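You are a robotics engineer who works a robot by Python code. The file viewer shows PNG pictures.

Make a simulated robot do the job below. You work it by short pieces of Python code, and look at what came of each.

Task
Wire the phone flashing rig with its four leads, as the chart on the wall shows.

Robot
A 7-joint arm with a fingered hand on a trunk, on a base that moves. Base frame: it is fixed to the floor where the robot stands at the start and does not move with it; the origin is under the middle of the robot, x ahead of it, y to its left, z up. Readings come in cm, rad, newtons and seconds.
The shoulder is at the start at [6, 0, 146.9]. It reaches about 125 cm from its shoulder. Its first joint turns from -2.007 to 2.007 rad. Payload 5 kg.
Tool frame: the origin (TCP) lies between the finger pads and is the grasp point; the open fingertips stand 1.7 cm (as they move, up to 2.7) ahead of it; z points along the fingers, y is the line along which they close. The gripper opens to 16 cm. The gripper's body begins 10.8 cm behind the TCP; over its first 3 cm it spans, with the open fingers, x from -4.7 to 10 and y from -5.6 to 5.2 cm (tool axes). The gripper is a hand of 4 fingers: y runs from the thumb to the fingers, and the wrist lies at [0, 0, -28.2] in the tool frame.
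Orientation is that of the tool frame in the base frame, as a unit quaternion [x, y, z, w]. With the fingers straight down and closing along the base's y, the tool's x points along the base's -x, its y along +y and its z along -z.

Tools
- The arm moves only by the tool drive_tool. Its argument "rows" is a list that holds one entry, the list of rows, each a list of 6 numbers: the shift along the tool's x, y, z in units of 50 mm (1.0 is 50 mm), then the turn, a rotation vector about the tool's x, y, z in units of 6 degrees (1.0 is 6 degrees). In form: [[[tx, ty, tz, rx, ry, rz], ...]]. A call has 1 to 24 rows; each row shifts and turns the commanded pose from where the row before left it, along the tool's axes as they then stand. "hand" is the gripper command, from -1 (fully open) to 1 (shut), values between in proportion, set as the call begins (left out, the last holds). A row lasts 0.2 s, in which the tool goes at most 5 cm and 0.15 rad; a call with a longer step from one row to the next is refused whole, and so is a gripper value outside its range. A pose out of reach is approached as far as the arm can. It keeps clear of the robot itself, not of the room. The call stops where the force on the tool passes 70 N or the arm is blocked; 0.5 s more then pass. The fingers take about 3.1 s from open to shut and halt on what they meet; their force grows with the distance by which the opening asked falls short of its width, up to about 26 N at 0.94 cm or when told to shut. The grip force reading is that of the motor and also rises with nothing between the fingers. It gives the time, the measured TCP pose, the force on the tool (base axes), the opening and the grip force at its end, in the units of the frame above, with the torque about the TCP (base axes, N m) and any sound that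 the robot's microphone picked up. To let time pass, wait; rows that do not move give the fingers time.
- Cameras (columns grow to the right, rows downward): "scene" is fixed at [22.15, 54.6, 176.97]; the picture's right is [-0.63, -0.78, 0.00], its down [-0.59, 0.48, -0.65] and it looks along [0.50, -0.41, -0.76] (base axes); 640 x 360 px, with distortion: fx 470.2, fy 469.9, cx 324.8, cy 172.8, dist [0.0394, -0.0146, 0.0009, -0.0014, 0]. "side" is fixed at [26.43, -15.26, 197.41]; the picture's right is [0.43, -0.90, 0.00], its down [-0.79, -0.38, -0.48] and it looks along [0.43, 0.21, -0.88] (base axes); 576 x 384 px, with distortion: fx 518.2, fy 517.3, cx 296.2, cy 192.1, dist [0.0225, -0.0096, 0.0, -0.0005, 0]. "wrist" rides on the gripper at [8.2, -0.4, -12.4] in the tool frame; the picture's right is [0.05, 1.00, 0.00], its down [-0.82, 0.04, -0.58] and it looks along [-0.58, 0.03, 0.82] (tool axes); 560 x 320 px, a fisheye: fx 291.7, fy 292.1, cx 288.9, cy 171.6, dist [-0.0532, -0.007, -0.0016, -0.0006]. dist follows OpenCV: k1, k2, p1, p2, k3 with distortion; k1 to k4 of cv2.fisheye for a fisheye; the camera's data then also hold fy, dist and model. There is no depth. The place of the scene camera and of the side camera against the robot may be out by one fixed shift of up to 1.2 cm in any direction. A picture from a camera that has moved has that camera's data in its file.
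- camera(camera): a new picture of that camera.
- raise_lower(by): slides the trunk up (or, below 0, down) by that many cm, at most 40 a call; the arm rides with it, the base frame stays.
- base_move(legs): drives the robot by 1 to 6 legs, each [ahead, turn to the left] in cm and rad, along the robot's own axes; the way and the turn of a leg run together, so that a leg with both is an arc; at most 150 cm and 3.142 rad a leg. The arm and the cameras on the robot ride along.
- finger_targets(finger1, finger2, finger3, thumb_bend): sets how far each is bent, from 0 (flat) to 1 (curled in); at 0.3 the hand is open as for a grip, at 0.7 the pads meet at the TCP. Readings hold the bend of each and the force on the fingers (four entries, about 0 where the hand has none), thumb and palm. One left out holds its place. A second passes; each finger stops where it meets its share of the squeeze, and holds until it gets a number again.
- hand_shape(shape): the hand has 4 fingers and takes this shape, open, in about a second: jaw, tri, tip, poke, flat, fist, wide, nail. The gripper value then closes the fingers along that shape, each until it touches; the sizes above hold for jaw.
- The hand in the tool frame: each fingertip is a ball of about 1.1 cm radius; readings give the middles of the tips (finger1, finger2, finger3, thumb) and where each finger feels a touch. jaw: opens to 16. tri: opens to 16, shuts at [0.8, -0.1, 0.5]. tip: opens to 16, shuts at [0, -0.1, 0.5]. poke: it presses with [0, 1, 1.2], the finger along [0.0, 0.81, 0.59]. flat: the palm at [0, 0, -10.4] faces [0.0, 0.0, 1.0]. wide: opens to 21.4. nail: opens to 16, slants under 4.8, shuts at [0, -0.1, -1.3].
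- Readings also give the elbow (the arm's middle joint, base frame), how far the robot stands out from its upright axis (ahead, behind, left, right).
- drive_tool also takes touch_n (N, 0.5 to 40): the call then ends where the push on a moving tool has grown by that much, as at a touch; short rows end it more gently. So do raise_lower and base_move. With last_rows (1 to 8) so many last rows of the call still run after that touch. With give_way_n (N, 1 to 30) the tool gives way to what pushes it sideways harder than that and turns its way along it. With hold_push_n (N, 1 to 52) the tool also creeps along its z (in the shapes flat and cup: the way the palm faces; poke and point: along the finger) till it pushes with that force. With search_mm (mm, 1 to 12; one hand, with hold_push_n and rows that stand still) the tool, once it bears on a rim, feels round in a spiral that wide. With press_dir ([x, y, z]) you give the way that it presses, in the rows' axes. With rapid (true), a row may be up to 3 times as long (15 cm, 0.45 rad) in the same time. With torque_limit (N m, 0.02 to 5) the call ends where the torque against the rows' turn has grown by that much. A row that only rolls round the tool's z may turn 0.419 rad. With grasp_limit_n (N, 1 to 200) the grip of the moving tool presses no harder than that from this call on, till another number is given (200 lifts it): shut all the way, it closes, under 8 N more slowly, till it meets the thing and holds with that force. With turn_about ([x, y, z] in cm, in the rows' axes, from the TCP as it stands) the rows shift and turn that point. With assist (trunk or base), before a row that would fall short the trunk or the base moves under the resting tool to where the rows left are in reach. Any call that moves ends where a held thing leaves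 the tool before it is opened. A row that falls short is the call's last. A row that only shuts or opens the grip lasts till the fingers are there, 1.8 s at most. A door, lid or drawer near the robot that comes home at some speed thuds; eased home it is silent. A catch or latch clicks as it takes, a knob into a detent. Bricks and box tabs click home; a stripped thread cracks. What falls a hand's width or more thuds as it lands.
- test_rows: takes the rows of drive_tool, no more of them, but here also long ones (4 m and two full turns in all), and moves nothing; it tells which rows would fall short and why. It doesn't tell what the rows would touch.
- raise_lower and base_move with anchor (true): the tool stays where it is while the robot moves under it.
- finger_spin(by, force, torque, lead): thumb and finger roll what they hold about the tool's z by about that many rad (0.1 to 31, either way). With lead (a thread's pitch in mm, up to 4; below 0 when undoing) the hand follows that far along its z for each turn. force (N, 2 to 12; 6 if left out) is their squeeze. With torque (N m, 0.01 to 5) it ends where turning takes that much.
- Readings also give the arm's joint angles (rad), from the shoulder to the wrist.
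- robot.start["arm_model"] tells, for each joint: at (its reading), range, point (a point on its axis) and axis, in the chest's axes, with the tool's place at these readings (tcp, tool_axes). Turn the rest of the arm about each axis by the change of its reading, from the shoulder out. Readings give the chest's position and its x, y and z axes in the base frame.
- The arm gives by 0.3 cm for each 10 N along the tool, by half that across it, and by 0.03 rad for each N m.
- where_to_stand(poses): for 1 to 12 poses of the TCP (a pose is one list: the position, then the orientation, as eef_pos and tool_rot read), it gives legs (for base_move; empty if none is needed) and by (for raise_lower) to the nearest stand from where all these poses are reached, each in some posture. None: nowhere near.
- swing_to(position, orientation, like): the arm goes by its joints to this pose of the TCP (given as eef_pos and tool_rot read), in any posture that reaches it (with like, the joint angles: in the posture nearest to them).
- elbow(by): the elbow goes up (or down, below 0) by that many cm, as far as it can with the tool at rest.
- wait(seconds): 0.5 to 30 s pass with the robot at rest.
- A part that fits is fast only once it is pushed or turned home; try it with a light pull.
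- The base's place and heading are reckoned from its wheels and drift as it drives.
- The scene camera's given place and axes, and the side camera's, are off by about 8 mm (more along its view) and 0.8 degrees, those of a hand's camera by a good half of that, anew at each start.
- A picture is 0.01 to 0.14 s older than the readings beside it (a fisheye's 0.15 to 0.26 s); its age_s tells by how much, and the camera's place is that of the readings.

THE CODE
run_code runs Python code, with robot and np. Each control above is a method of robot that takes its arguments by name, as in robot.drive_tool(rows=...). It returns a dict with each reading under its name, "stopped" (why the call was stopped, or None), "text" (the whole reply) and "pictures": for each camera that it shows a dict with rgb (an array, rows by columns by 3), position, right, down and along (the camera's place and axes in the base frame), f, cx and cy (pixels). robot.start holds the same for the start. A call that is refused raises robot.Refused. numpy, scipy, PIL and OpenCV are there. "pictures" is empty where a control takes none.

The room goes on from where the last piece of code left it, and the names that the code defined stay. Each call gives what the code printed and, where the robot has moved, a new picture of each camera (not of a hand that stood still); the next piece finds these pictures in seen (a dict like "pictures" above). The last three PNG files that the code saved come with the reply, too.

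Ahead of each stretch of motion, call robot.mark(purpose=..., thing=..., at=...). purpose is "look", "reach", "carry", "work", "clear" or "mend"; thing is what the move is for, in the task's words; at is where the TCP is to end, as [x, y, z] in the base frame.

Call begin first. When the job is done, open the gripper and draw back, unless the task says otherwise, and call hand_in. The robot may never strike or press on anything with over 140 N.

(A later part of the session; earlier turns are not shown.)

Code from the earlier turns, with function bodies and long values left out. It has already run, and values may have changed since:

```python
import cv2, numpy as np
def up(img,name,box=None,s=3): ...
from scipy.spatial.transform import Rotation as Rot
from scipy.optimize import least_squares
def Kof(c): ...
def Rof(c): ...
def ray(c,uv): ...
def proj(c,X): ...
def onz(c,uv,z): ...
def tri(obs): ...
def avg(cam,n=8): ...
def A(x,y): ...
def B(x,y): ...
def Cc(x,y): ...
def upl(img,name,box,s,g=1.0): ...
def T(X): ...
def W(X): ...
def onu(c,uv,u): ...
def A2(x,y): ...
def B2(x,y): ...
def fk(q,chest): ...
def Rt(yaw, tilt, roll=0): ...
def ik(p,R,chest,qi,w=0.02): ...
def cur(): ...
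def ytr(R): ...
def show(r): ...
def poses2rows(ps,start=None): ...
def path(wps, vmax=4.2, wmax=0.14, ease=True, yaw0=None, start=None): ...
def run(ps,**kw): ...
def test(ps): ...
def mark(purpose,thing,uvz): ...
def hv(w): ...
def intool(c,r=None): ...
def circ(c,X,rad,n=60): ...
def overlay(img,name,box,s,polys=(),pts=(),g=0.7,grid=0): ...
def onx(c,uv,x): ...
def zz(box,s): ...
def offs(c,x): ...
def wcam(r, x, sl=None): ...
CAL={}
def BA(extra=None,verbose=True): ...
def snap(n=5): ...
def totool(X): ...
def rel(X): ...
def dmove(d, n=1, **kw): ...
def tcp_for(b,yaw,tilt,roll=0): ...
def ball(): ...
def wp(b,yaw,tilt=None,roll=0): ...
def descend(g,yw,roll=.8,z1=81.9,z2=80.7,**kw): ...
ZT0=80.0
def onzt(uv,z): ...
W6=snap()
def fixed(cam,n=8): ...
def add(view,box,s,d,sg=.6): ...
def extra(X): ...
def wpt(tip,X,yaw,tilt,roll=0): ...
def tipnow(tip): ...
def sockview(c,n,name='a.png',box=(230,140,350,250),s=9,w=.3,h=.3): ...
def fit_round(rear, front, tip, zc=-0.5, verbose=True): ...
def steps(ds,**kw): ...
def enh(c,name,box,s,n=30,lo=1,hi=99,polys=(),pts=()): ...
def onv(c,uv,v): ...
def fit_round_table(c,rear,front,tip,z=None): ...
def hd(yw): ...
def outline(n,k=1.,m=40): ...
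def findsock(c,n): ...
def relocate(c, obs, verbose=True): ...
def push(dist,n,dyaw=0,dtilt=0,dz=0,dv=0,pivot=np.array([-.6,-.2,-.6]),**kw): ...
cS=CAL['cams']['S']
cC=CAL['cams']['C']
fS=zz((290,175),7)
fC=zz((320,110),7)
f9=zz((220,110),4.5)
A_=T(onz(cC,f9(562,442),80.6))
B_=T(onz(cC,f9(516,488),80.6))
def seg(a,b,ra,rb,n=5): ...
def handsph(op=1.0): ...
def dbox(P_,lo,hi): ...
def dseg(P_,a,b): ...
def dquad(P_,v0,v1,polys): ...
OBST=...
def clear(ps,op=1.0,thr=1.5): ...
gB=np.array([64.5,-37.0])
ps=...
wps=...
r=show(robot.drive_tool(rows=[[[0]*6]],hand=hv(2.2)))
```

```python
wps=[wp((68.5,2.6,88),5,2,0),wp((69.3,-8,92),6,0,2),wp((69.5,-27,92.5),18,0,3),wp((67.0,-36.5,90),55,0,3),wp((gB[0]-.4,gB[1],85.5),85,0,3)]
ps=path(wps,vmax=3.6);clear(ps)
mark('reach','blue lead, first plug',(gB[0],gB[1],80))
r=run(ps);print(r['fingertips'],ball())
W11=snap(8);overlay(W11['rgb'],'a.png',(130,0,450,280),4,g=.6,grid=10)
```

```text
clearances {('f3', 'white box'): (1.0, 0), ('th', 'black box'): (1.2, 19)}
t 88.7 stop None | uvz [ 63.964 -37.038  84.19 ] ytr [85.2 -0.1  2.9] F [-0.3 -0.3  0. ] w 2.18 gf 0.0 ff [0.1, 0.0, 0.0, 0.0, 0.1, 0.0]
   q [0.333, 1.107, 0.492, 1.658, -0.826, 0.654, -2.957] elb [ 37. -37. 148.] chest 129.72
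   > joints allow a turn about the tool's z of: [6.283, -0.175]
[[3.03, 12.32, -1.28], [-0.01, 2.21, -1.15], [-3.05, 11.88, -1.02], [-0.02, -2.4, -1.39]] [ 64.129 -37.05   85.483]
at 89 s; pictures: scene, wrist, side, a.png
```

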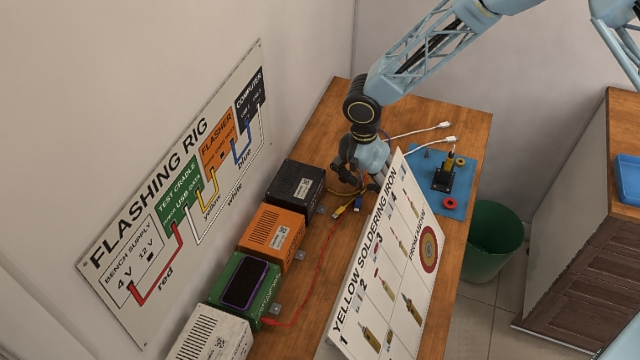

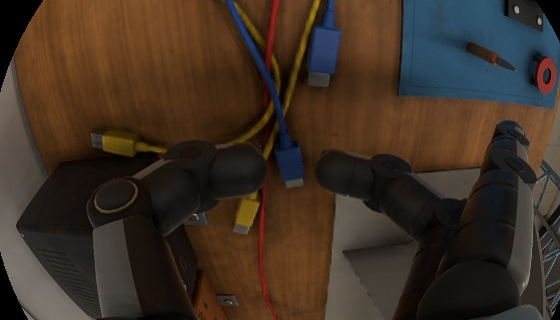

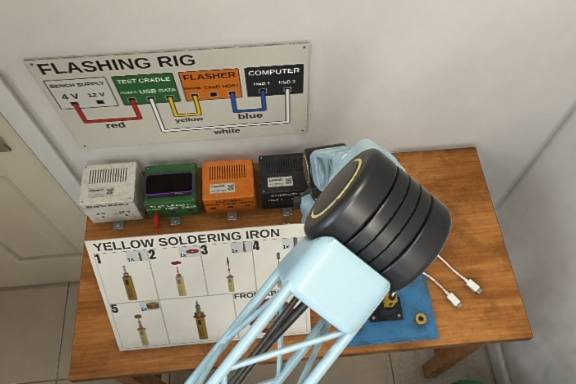

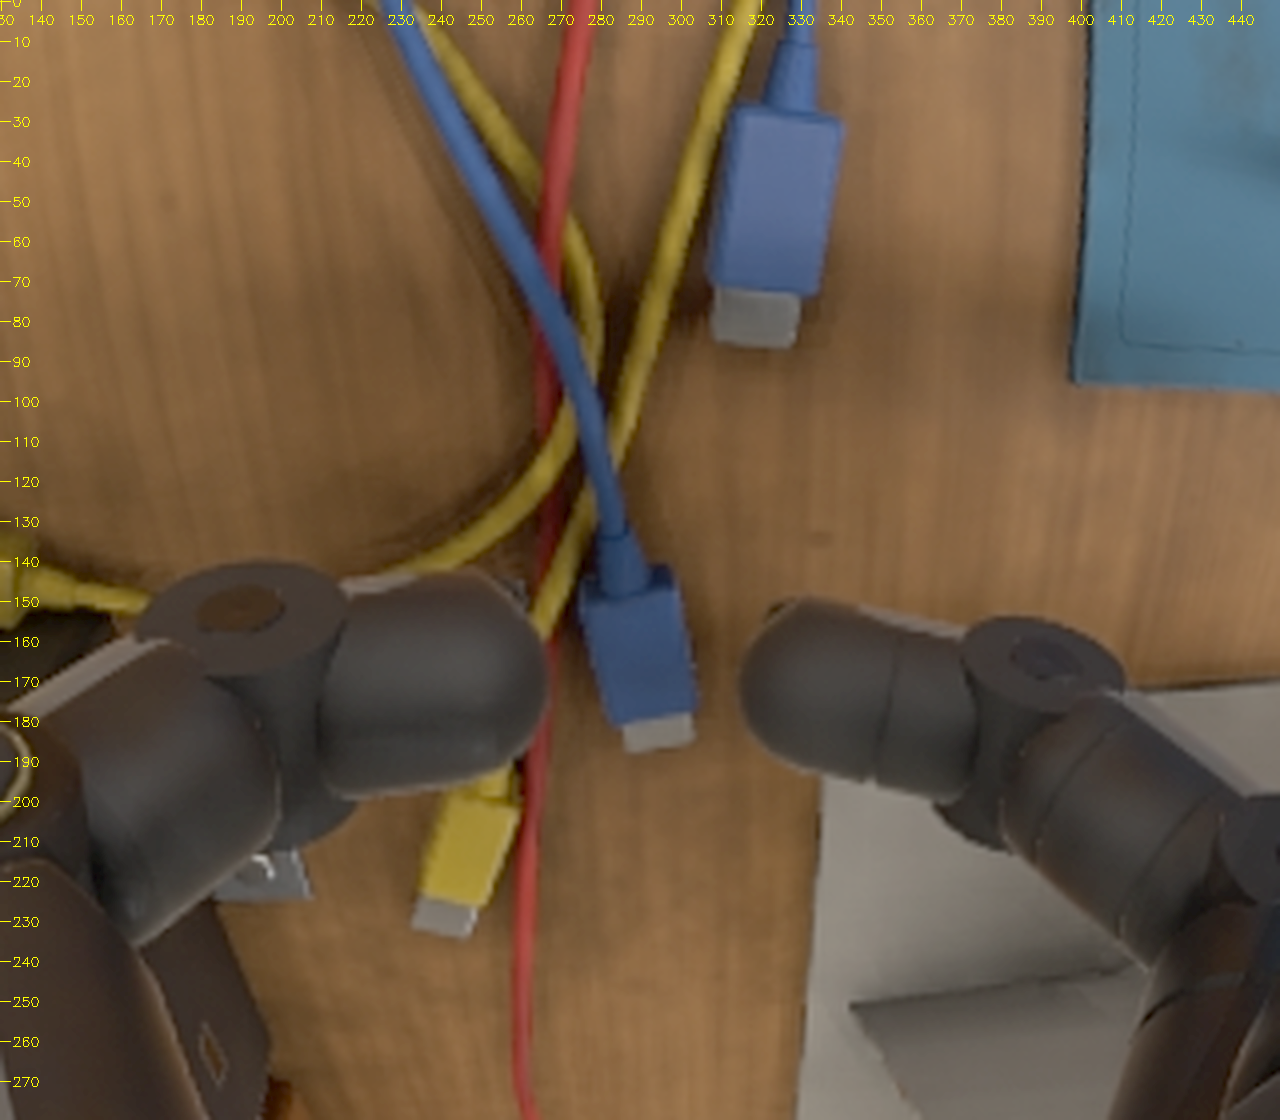

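```python
overlay(W11['rgb'],'a.png',(225,110,325,240),9,g=.55,grid=5)
overlay(W6['rgb'],'b.png',(210,15,310,145),9,g=.6,grid=5)
overlay(W11['rgb'],'c.png',(80,115,180,170),11,g=.55,grid=5)
```

```text
at 89 s; pictures: a.png, b.png, c.png
```

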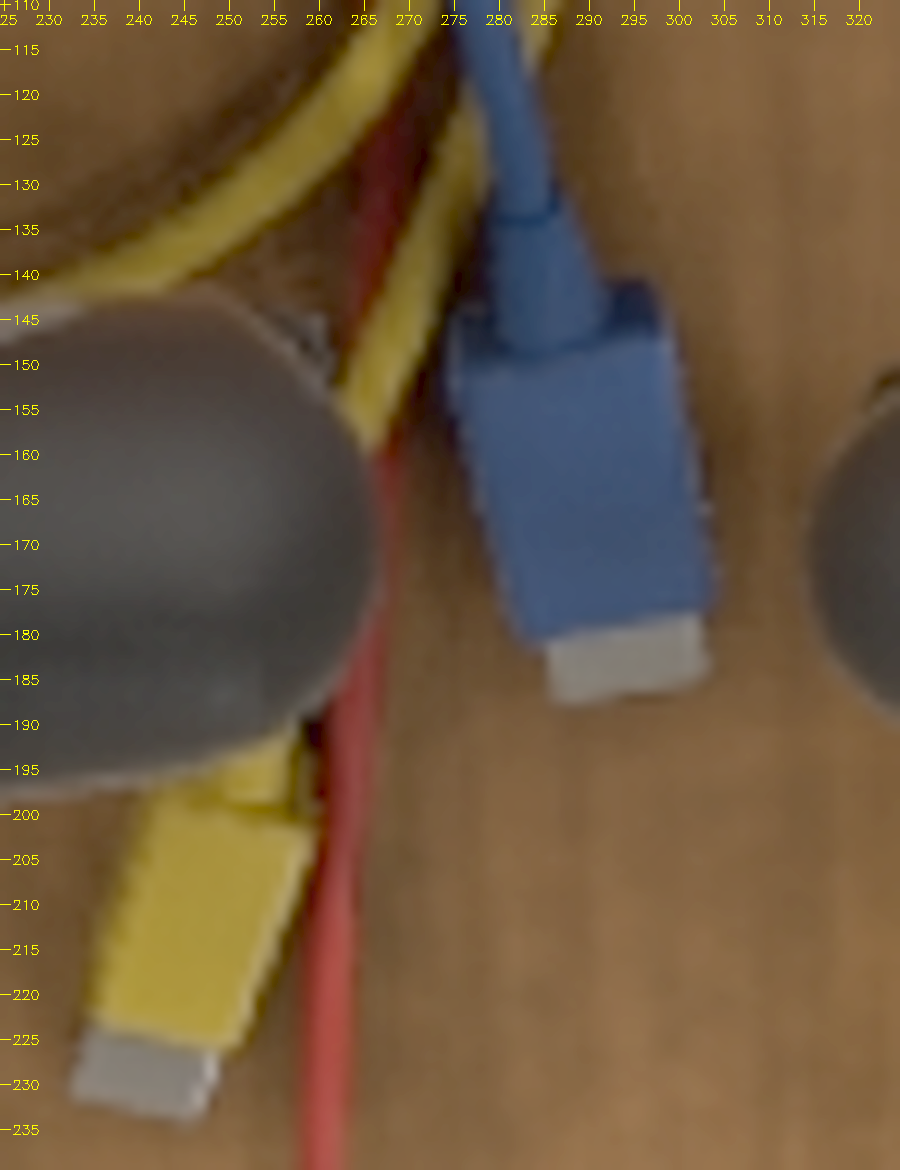

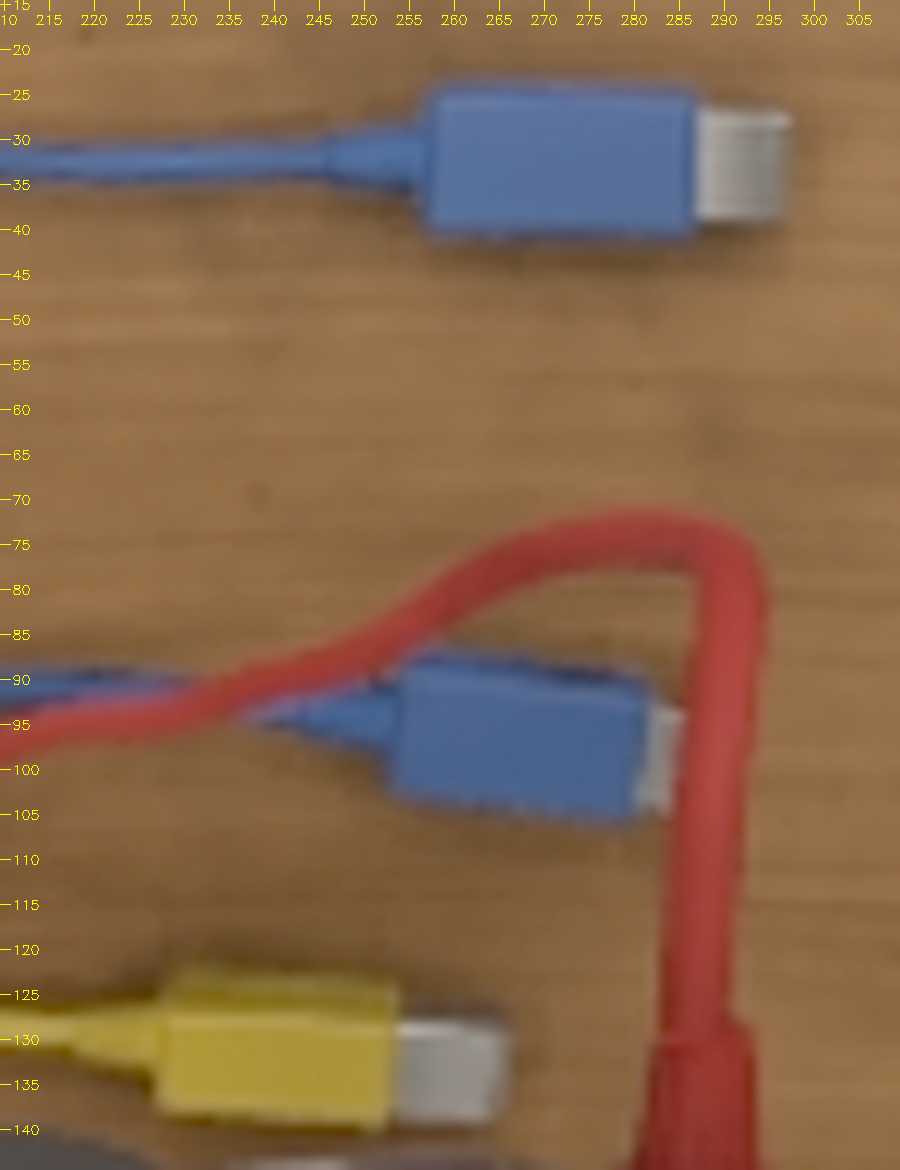

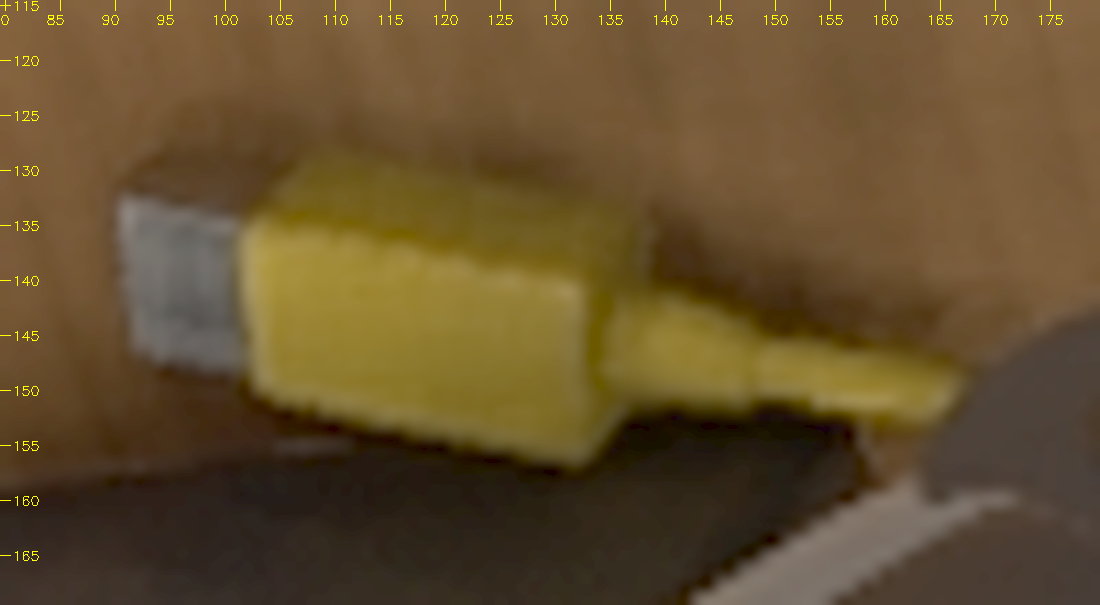

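```python
c=CAL['cams']['W6']
P_=T(onz(c,[(257.2,24),(287,24.6),(286.8,41),(257,41)],80.85));print(P_,np.linalg.norm(P_-np.roll(P_,1,0),axis=1))
P2=T(onz(c,[(297.3,26.8),(297,39.3)],80.65));print(P2,np.linalg.norm(P2[0]-P2[1]))
for h in(1.2,1.4):
    P_=T(onz(W11,[(101.7,135.3),(132.7,139.5),(133,157),(103,151)],80+h));print(h,P_,np.linalg.norm(P_-np.roll(P_,1,0),axis=1))
print('bottom',T(onz(W11,[(109,128),(138.5,133.5)],80.0)),'tip',T(onz(W11,[(90.3,132.3),(91.7,147)],81.1)))
print('yel2',T(onz(W11,[(241.3,199.5),(259.3,202),(251,226.3),(234.5,223)],81.3)),T(onz(W11,[(232.5,231.8),(246.5,234.3)],81.1)))
```

```text
[[ 64.361 -50.1    80.85 ]
 [ 64.361 -47.416  80.85 ]
 [ 65.954 -47.366  80.85 ]
 [ 66.02  -50.087  80.85 ]] [1.66  2.684 1.593 2.722]
[[ 64.551 -46.478  80.65 ]
 [ 65.775 -46.443  80.65 ]] 1.2239899230167046
1.2 [[ 77.096 -37.904  81.2  ]
 [ 74.48  -37.256  81.2  ]
 [ 74.928 -35.882  81.2  ]
 [ 77.492 -36.633  81.2  ]] [1.33  2.694 1.445 2.671]
1.4 [[ 76.935 -37.994  81.4  ]
 [ 74.353 -37.354  81.4  ]
 [ 74.795 -35.998  81.4  ]
 [ 77.326 -36.74   81.4  ]] [1.314 2.661 1.427 2.638]
bottom [[ 77.104 -37.861  80.   ]
 [ 74.588 -37.086  80.   ]] tip [[ 78.201 -38.242  81.1  ]
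 [ 78.58  -37.035  81.1  ]]
yel2 [[ 67.48  -31.755  81.3  ]
 [ 66.208 -31.441  81.3  ]
 [ 67.111 -28.976  81.3  ]
 [ 68.353 -29.404  81.3  ]] [[ 68.735 -28.204  81.1  ]
 [ 67.631 -27.857  81.1  ]]
at 89 s; pictures: none, as the robot has not moved
```

```python
DIM={'usb':dict(L=2.7,w=.8,h=.425,l=1.05,mw=.61,mh=.225),'yel':dict(L=2.7,w=.69,h=.575,l=1.15,mw=.585,mh=.4)}
def plugpts(k):
    d=DIM[k];L,w,h,l,mw,mh=[d[x] for x in('L','w','h','l','mw','mh')]
    # forward, left, up from the rear face's middle; in the wrist picture left is toward larger columns
    return {'rl':(0,w,h),'rr':(0,-w,h),'fl':(L,w,h),'fr':(L,-w,h),'tl':(L+l,mw,mh),'tr':(L+l,-mw,mh),'bl':(0,w,-h),'br':(0,-w,-h),'tip':(L+l,0,0),'rel':(-1.1,0,.27),'fbl':(L,w,-h),'fbr':(L,-w,-h)}
def plugR(x): return Rot.from_euler('ZYX',[x[3],-x[4],x[5]],degrees=True).as_matrix()
def plugX(x,k,names): return x[:3]+np.array([plugpts(k)[n] for n in names])@plugR(x).T
def fit_table(c,k,obs,flat=False):
    names=list(obs);uv=np.array([obs[n] for n in names],float)
    A_=T(onz(c,obs['rl'],80.9)+onz(c,obs['rr'],80.9))/2;B_=T(onz(c,obs['fl'],80.9)+onz(c,obs['fr'],80.9))/2
    def f(x):
        low=plugX(x,k,['bl','br','fbl','fbr'])[:,2].min()
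        return np.r_[((proj(c,W(plugX(x,k,names)))-uv)/.5).ravel(),(low-ZT0)/.08,x[4:]/(.3 if flat else 15)]
    s=least_squares(f,[A_[0],A_[1],80.5,np.degrees(np.arctan2(*(B_-A_)[1::-1])),-.5,0]);x=s.x
    print('rear',x[:3],'yaw,pitch,roll',x[3:].round(1),'rms',np.sqrt(np.mean((s.fun[:-3]*.5)**2)).round(2));return x
def wire(c,x,k,toW=W):
    return [proj(c,toW(plugX(x,k,n))) for n in(['rl','fl','fr','rr','rl','bl','br','rr'],['tl','tr'])]
xb=fit_table(W11,'usb',{'rr':(274.5,150.5),'rl':(299.3,146.5),'fr':(282.3,181.7),'fl':(304.6,177.3),'tr':(286.3,188),'tl':(303.5,185.3),'br':(274.5,143.7),'bl':(297.8,140.3)})
overlay(W11['rgb'],'a.png',(225,90,325,200),9,wire(W11,xb,'usb'),g=.55,grid=5)
print('yellow2 strand',T(onz(W11,[(288,100),(283,115),(274.5,127),(269,143),(264.5,155)],80.45)))
print('red',T(onz(W11,[(267,100),(267,125),(265.5,140),(267,170),(262,200)],80.25)))
print('blue cord',T(onz(W11,[(283,133),(278,112),(272,88),(264,70)],81.0)))
```

```text
rear [ 64.059 -35.672  80.732] yaw,pitch,roll [97.5 -7.5 -0.4] rms 0.52
yellow2 strand [[ 63.841 -38.694  80.45 ]
 [ 64.189 -37.699  80.45 ]
 [ 64.767 -36.892  80.45 ]
 [ 65.197 -35.744  80.45 ]
 [ 65.565 -34.839  80.45 ]]
red [[ 65.128 -38.695  80.25 ]
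 [ 65.245 -36.968  80.25 ]
 [ 65.422 -35.874  80.25 ]
 [ 65.504 -33.466  80.25 ]
 [ 66.107 -30.721  80.25 ]]
blue cord [[ 64.248 -36.713  81.   ]
 [ 64.485 -38.161  81.   ]
 [ 64.755 -39.718  81.   ]
 [ 65.145 -40.851  81.   ]]
at 89 s; pictures: a.png
```

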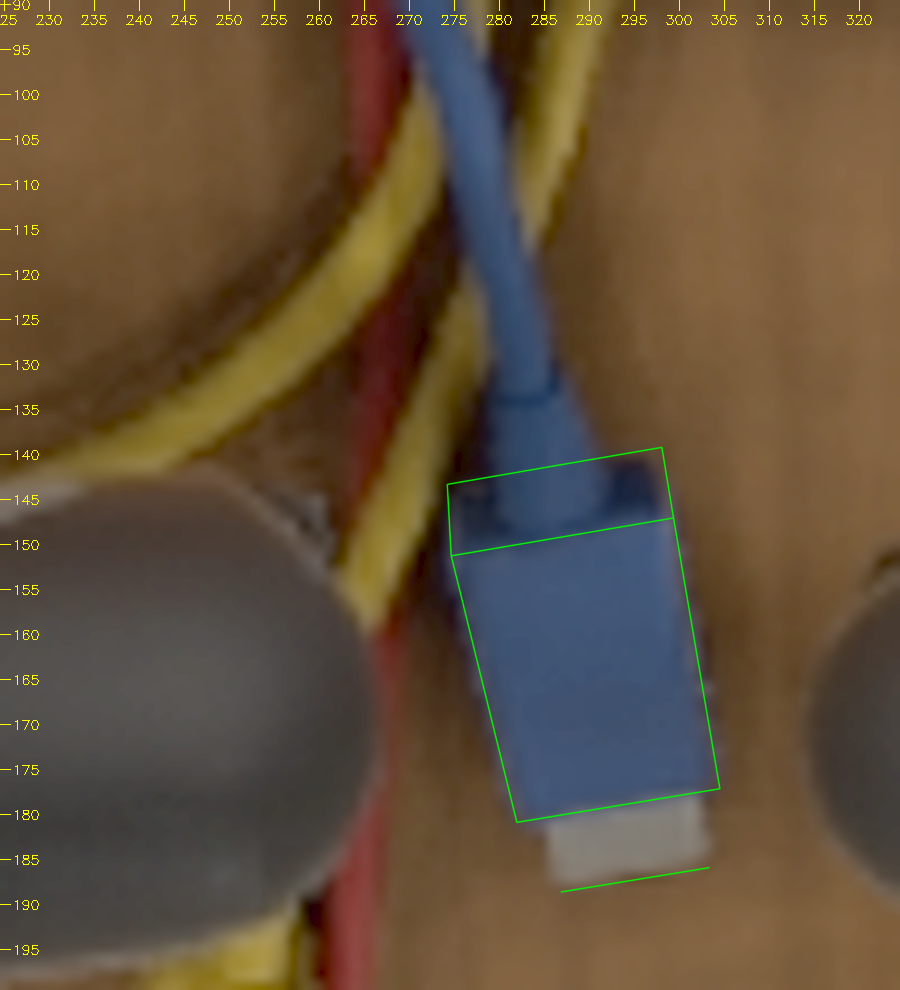

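```python
g=xb[:2]-1.15*hd(97.5)
mark('reach','blue lead, first plug',(g[0],g[1],80.5))
a=wp((g[0],g[1],82.7),92,0,2)
ps=path([a],vmax=.8,wmax=.04)+path([wp((g[0],g[1],81.6),92,0,2)],vmax=.2,ease=False,start=(W(a[:3]),Rt(*a[3:])));clear(ps,op=.4)
r=run(ps,hand=hv(1.0),touch_n=2.5);print(r['fingertips'],ball())
W12=snap(8);overlay(W12['rgb'],'a.png',(220,100,360,250),7,g=.55,grid=5)
```

```text
clearances {('th', 'black box'): (0.7, 3), ('f1', 'copper'): (1.0, 4)}
t 91.9 stop stopped in row 11: the force on the tool changed by as much as was asked; the commanded pose now lies on the row's line, as far along as the tool got | uvz [ 64.07  -36.741  80.48 ] ytr [91.8  0.1  1.9] F [-0.5 -0.7  0.1] w 0.99 gf 0.1 ff [0.0, 0.0, 0.0, 0.0, 0.0, 0.0]
   q [0.393, 1.206, 0.576, 1.637, -1.018, 0.668, -2.951] elb [ 36. -40. 145.] chest 130.02
   > joints allow a turn about the tool's z of: [6.283, -0.175]
   > stopped in row 11: the force on the tool changed by as much as was asked; the commanded pose now lies on the row's line, as far along as the tool got
[[2.95, 12.44, -1.52], [-0.01, 1.53, -1.24], [-2.99, 12.5, -1.5], [0.07, -1.8, -1.47]] [ 64.213 -36.739  81.776]
at 92 s; pictures: scene, wrist, side, a.png
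```

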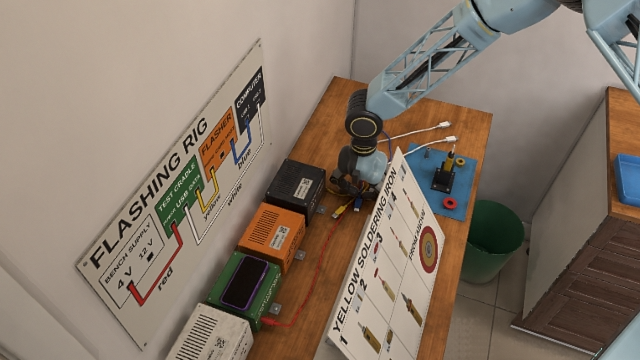

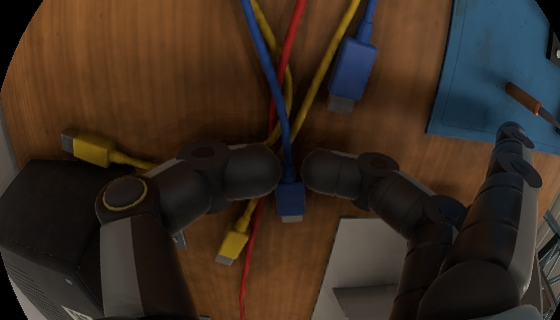

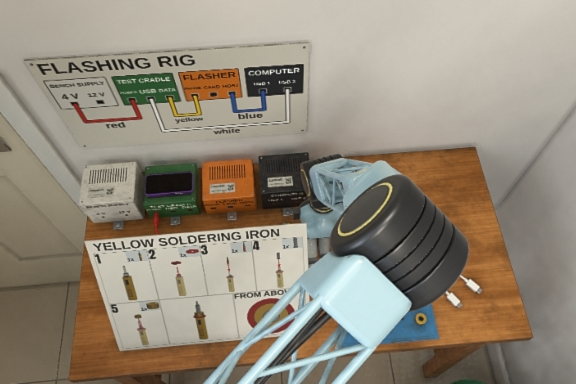

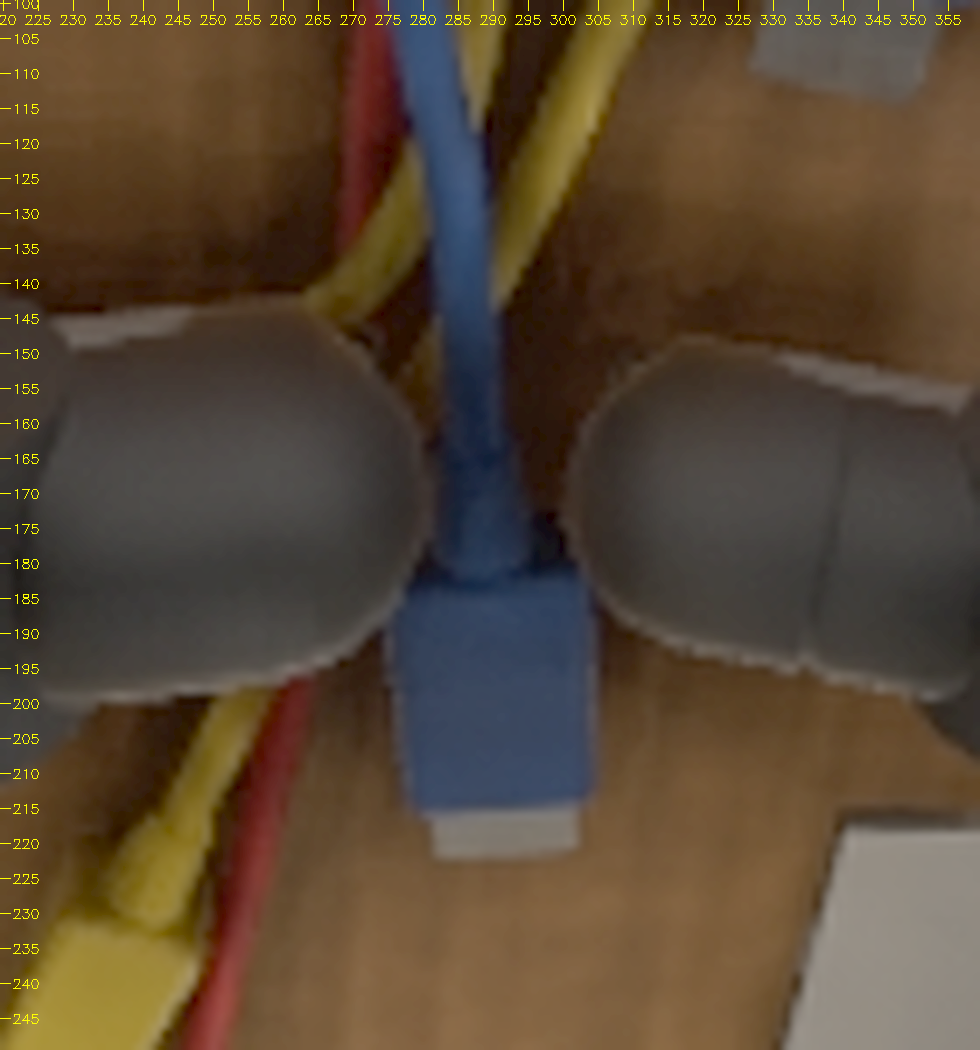

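```python
x2=fit_table(W12,'usb',{'rr':(274.7,183.7),'rl':(304.3,182),'fr':(277.7,215.6),'fl':(304.6,214.3),'tr':(281.3,222.2),'tl':(302.2,221)})
print('relief in tool',totool(W(plugX(x2,'usb',['rel'])[0]-[0,0,.27])),totool(W(x2[:3])))
r=steps([(0,0,-.12)]*2);print(ball())
r=show(robot.drive_tool(rows=[[[0]*6]*5],hand=1,grasp_limit_n=5));print(r['fingertips'],ball())
W13=snap(8);overlay(W13['rgb'],'a.png',(220,100,360,250),7,g=.55,grid=5)
```

```text
rear [ 64.022 -35.581  80.837] yaw,pitch,roll [97.1 -8.6 -0.1] rms 0.46
relief in tool [-0.119 -0.067 -0.52 ] [-1.161  0.024 -0.353]
t 92.7 stop None | uvz [ 63.986 -36.842  80.34 ] ytr [91.9 -0.   1.9] F [1.2 0.  2.8] w 1.02 gf 0.0 ff [0.0, 0.0, 0.0, 0.1, 0.0, 0.0]
   q [0.391, 1.208, 0.574, 1.637, -1.019, 0.665, -2.95] elb [ 36. -40. 144.] chest 130.02
   > joints allow a turn about the tool's z of: [6.283, -0.175]
[ 64.13  -36.837  81.636]
t 94.7 stop None | uvz [ 63.903 -36.747  80.42 ] ytr [91.8  0.1  2.4] F [-1.3 -0.2  5.3] w 0.0 gf 5.0 ff [2.5, 3.3, 1.7, 0.0, 1.6, 0.0]
   q [0.389, 1.208, 0.574, 1.632, -1.014, 0.679, -2.953] elb [ 36. -40. 144.] chest 130.02
   > mean force: [0.66, 0.28, 3.56]
   > touch: [[2.92, 10.81, 0.62], [-0.38, 0.11, -0.64], [-3.02, 10.38, 0.88], [-0.17, -0.38, -0.71]]
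   > joints allow a turn about the tool's z of: [6.283, -0.175]
[[3.02, 10.85, -0.3], [0.03, 0.81, -1.18], [-3.02, 10.42, 0.07], [0.03, -1.45, -1.33]] [ 64.058 -36.745  81.715]
at 95 s; pictures: scene, wrist, side, a.png
```

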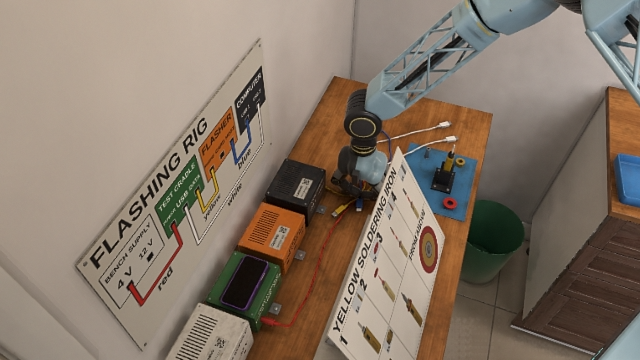

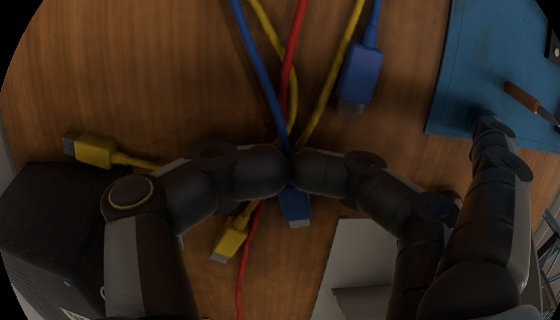

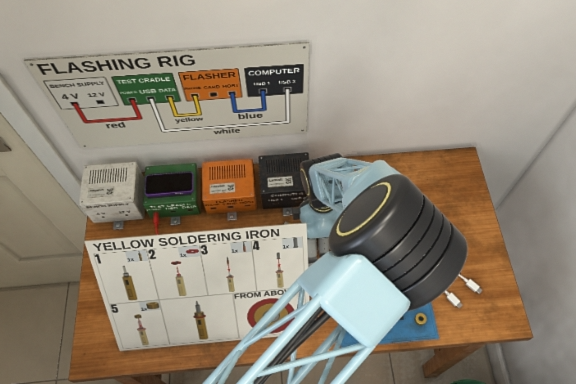

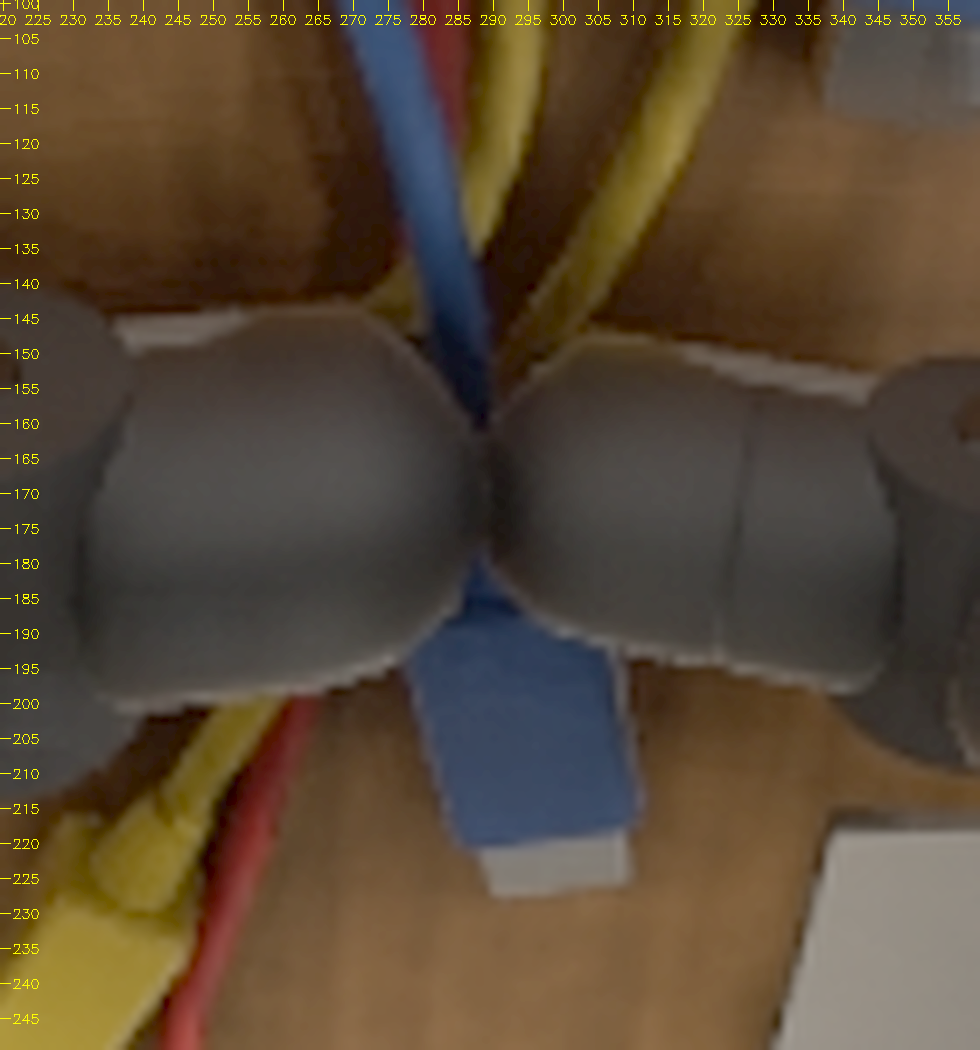

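```python
mark('carry','blue plug to HOST',(68,-19.8,83))
r=dmove((-.3,0,3.5),5);print(r['fingertips'],ball())
W13=snap(8);overlay(W13['rgb'],'a.png',(230,130,350,250),8,g=.55,grid=5)
```

```text
t 96.3 stop None | uvz [ 63.61  -36.771  83.83 ] ytr [91.9  0.2  2.1] F [ 1.1 -0.2  1.1] w 0.0 gf 3.2 ff [0.1, 2.0, 0.0, 0.0, 1.8, 0.0]
   q [0.412, 1.15, 0.6, 1.676, -0.993, 0.689, -2.964] elb [ 35. -40. 147.] chest 130.02
   > touch: [-, [-0.47, -0.02, -0.52], -, [-0.28, -0.35, -0.57]]
   > joints allow a turn about the tool's z of: [6.283, -0.175]
[[2.99, 10.86, -0.39], [0.03, 0.87, -1.12], [-3.07, 10.92, -0.4], [0.02, -1.31, -1.36]] [ 63.757 -36.77   85.126]
at 96 s; pictures: scene, wrist, side, a.png
```

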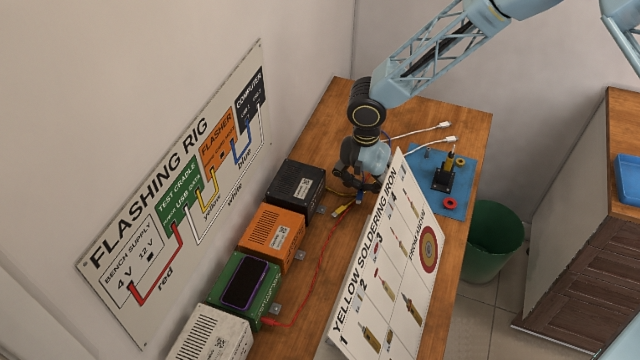

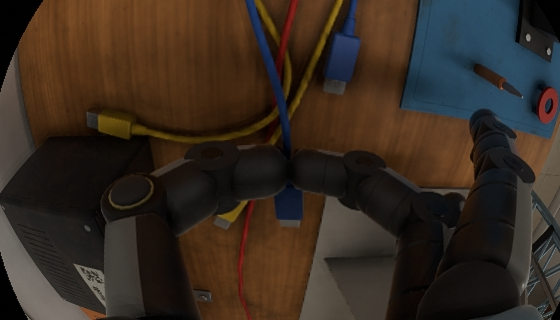

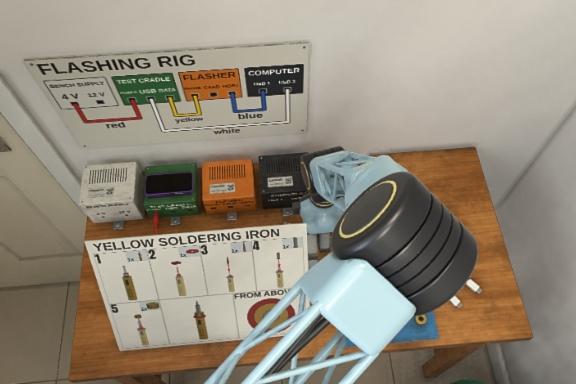

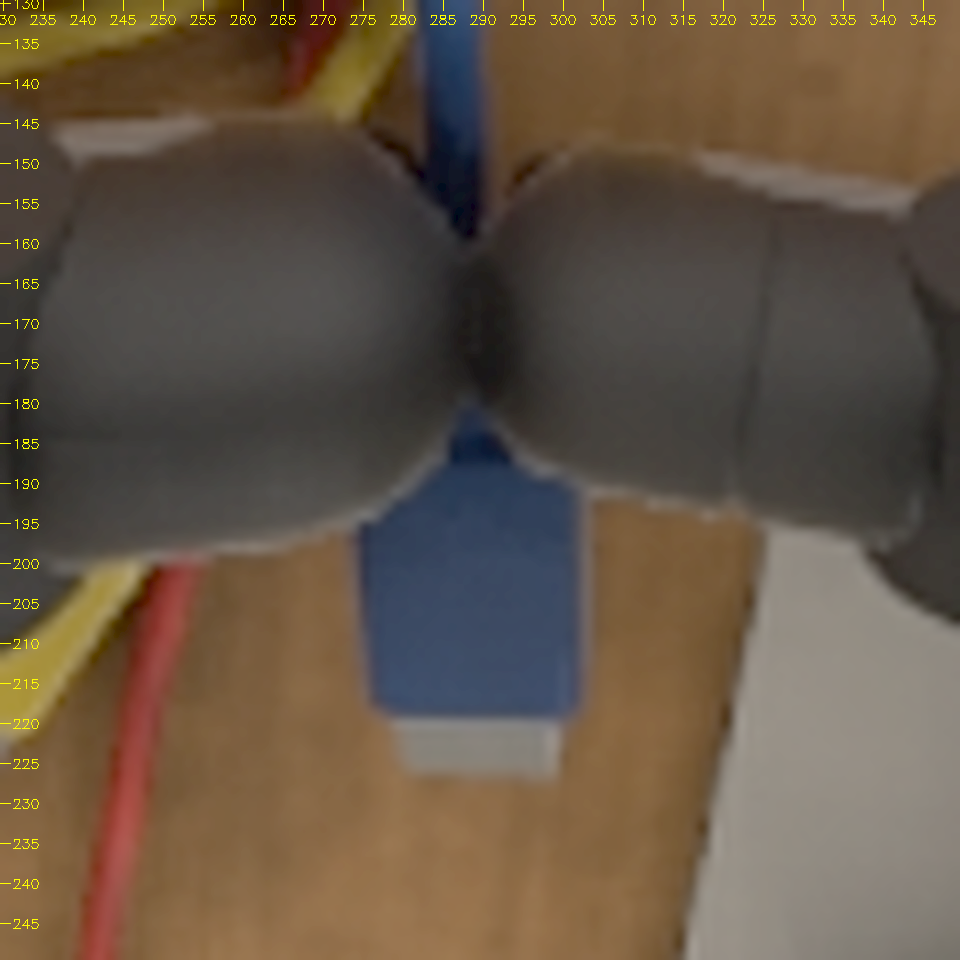

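```python
ps=path([wp((65,-39,91),85,0,2),wp((73,-50,93),65,2,2),wp((78.5,-59,88),52,4,2),wp((79,-55,82.6),50,4,2)],vmax=3.2);clear(ps,op=.2);test(ps)
```

```text
clearances {('th', 'black box'): (1.5, 0)}
14 rows
every row is in reach
fingertips at the last pose, as now bent (base frame): [[84.6, -8.3, 81.9], [95.2, -7.1, 82.5], [85.7, -2.4, 82.3], [97.2, -7.4, 82.7]]
at 96 s; pictures: scene, wrist, side
```

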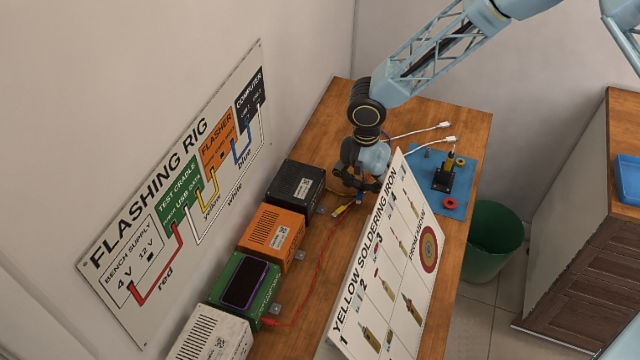

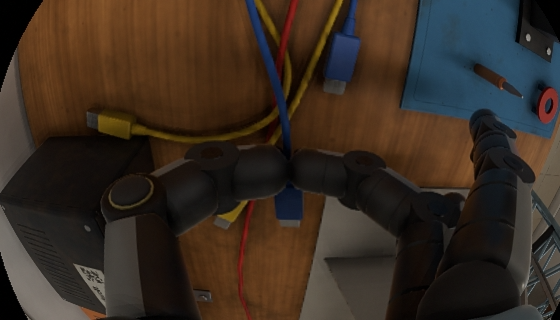

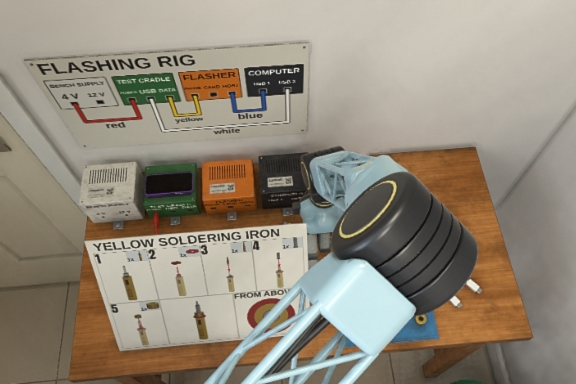

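```python
mark('carry','blue plug, laid clear of the yellow lead',(79,-55,80.5))
ps=path([wp((65,-39,91),85,0,2),wp((73,-50,93),65,2,2),wp((78.5,-59,88),52,4,3),wp((79,-55,83.0),50,4,4)],vmax=3.2)
r=run(ps);print(r['fingertips'],ball())
W14=snap(6);overlay(W14['rgb'],'a.png',(0,0,560,320),2.4,g=.6,grid=20)
```

```text
t 99.8 stop None | uvz [ 78.927 -54.915  81.74 ] ytr [50.   3.9  3.7] F [ 0.6  0.  -0.3] w 0.0 gf 3.0 ff [0.0, 2.8, 0.0, 0.0, 2.8, 0.0]
   q [0.283, 1.543, 0.632, 0.634, -0.634, 1.143, -2.894] elb [ 41. -38. 128.] chest 130.02
   > touch: [-, [-0.25, -0.07, -0.49], -, [-0.27, -0.42, -0.64]]
   > joints allow a turn about the tool's z of: [6.283, -0.175]
[[3.09, 10.83, -0.26], [-0.01, 0.77, -1.23], [-3.02, 10.82, -0.26], [0.02, -1.31, -1.36]] [ 79.011 -55.099  83.028]
at 100 s; pictures: scene, wrist, side, a.png
```

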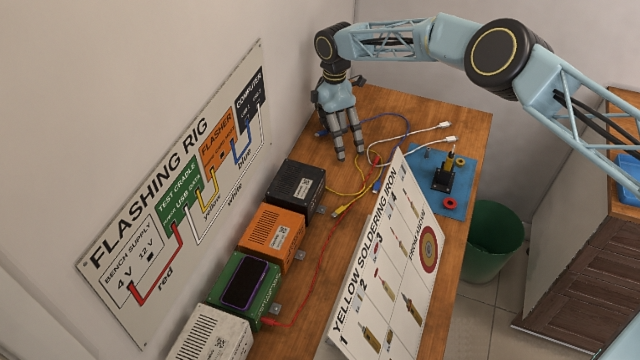

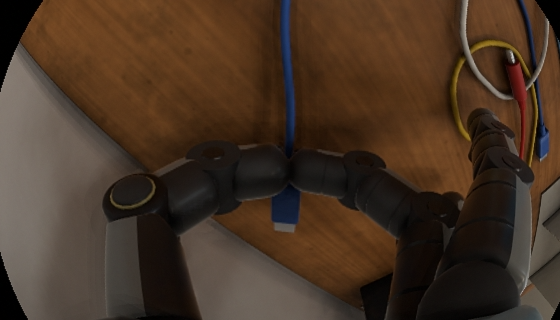

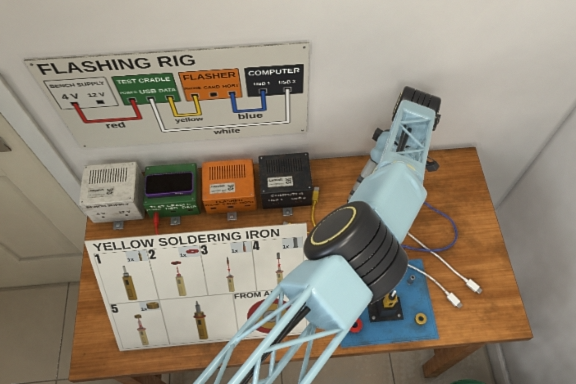

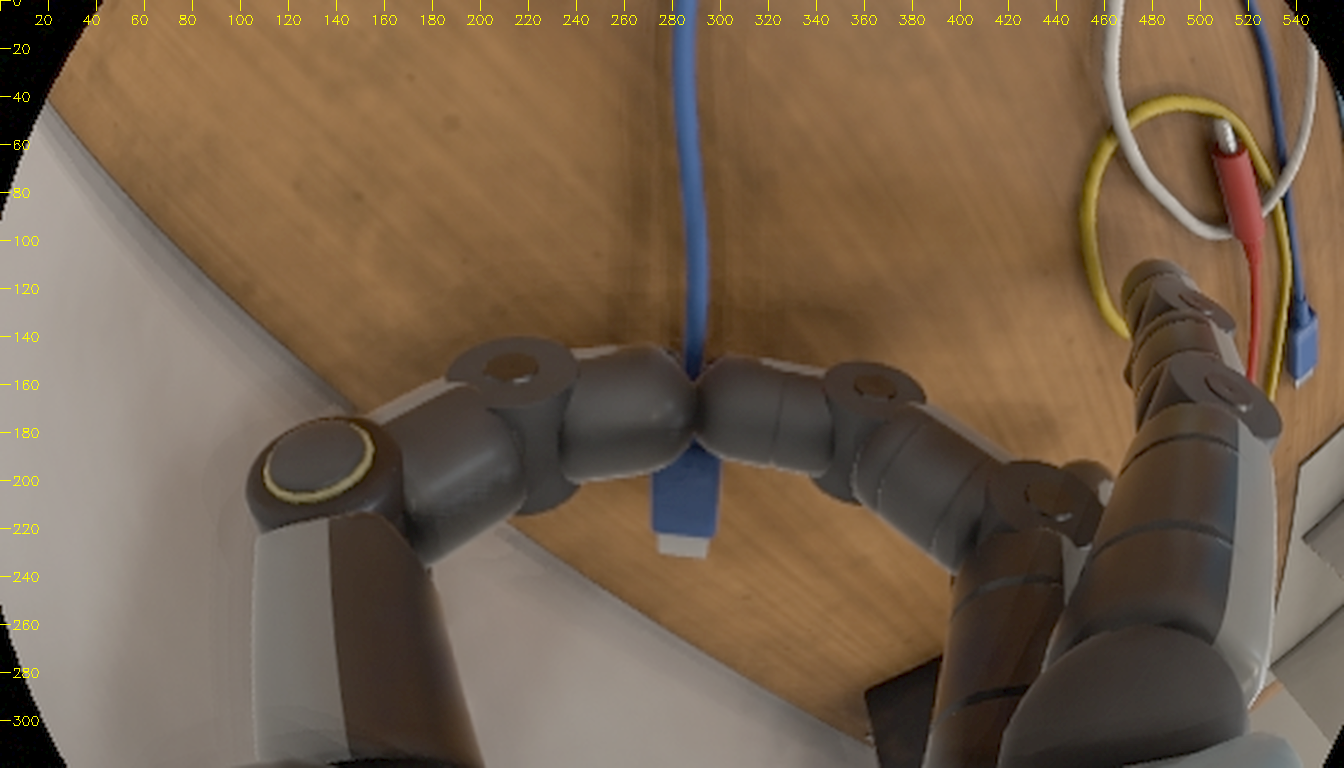

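```python
r=steps([(0,0,-.5)]*2+[(0,0,-.25)]*4,touch_n=2.5);print(ball())
mark('clear','blue plug',(79,-55,83))
r=show(robot.drive_tool(rows=[[[0]*6]],hand=hv(1.6)));print(r['fingertips'])
b=ball()
mark('reach','yellow lead, first plug',(65.5,-35,80.5))
ps=path([wp((b[0]-.3,b[1],85),50,2,3),wp((72,-46,87),55,0,3),wp((65.4,-35.6,85.0),62,0,2)],vmax=3.4);clear(ps,op=.7)
r=run(ps);print(r['fingertips'],ball())
W15=snap(8);overlay(W15['rgb'],'a.png',(150,20,430,270),4.5,g=.55,grid=10)
```

```text
t 102.1 stop stopped in row 6: the force on the tool changed by as much as was asked; the commanded pose now lies on the row's line, as far along as the tool got | uvz [ 78.901 -54.841  79.99 ] ytr [50.   3.8  4.1] F [-0.9  1.2  2.6] w 0.0 gf 4.8 ff [0.6, 3.3, 0.0, 0.0, 3.4, 0.1]
   q [0.265, 1.585, 0.63, 0.571, -0.628, 1.159, -2.915] elb [ 42. -37. 126.] chest 130.02
   > touch: [[3.12, 10.84, 0.55], [-0.55, -0.04, -0.56], -, [-0.36, -0.36, -0.45]]
   > joints allow a turn about the tool's z of: [6.283, -0.175]
   > stopped in row 6: the force on the tool changed by as much as was asked; the commanded pose now lies on the row's line, as far along as the tool got
[ 78.994 -55.032  81.277]
t 103.5 stop None | uvz [ 78.93  -54.812  80.03 ] ytr [49.9  3.9  3.7] F [0.5 1.  1.2] w 1.6 gf 0.1 ff [0.0, 0.0, 0.1, 0.0, 1.0, 0.0]
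   q [0.269, 1.58, 0.63, 0.583, -0.63, 1.147, -2.911] elb [ 42. -37. 126.] chest 130.02
   > mean force: [-0.5, -0.07, 1.14]
   > touch: [-, -, -, [0.01, -2.35, -0.17]]
   > joints allow a turn about the tool's z of: [6.283, -0.175]
[[2.96, 11.98, -1.07], [-0.02, 1.89, -1.06], [-2.99, 12.47, -1.5], [0.01, -2.24, -1.35]]
clearances {}
t 106.0 stop None | uvz [ 65.29  -35.325  83.6  ] ytr [61.8  0.   2.1] F [ 0.4 -0.3 -0.4] w 1.53 gf 0.0 ff [0.0, 0.0, 0.0, 0.0, 0.0, 0.0]
   q [0.311, 1.122, 0.489, 1.644, -0.812, 0.632, -2.545] elb [ 38. -37. 148.] chest 130.02
   > joints allow a turn about the tool's z of: [6.283, -0.698]
[[3.08, 12.51, -1.46], [-0.02, 1.89, -1.06], [-2.99, 12.47, -1.5], [-0.04, -2.12, -1.41]] [ 65.42  -35.395  84.895]
at 106 s; pictures: scene, wrist, side, a.png
```

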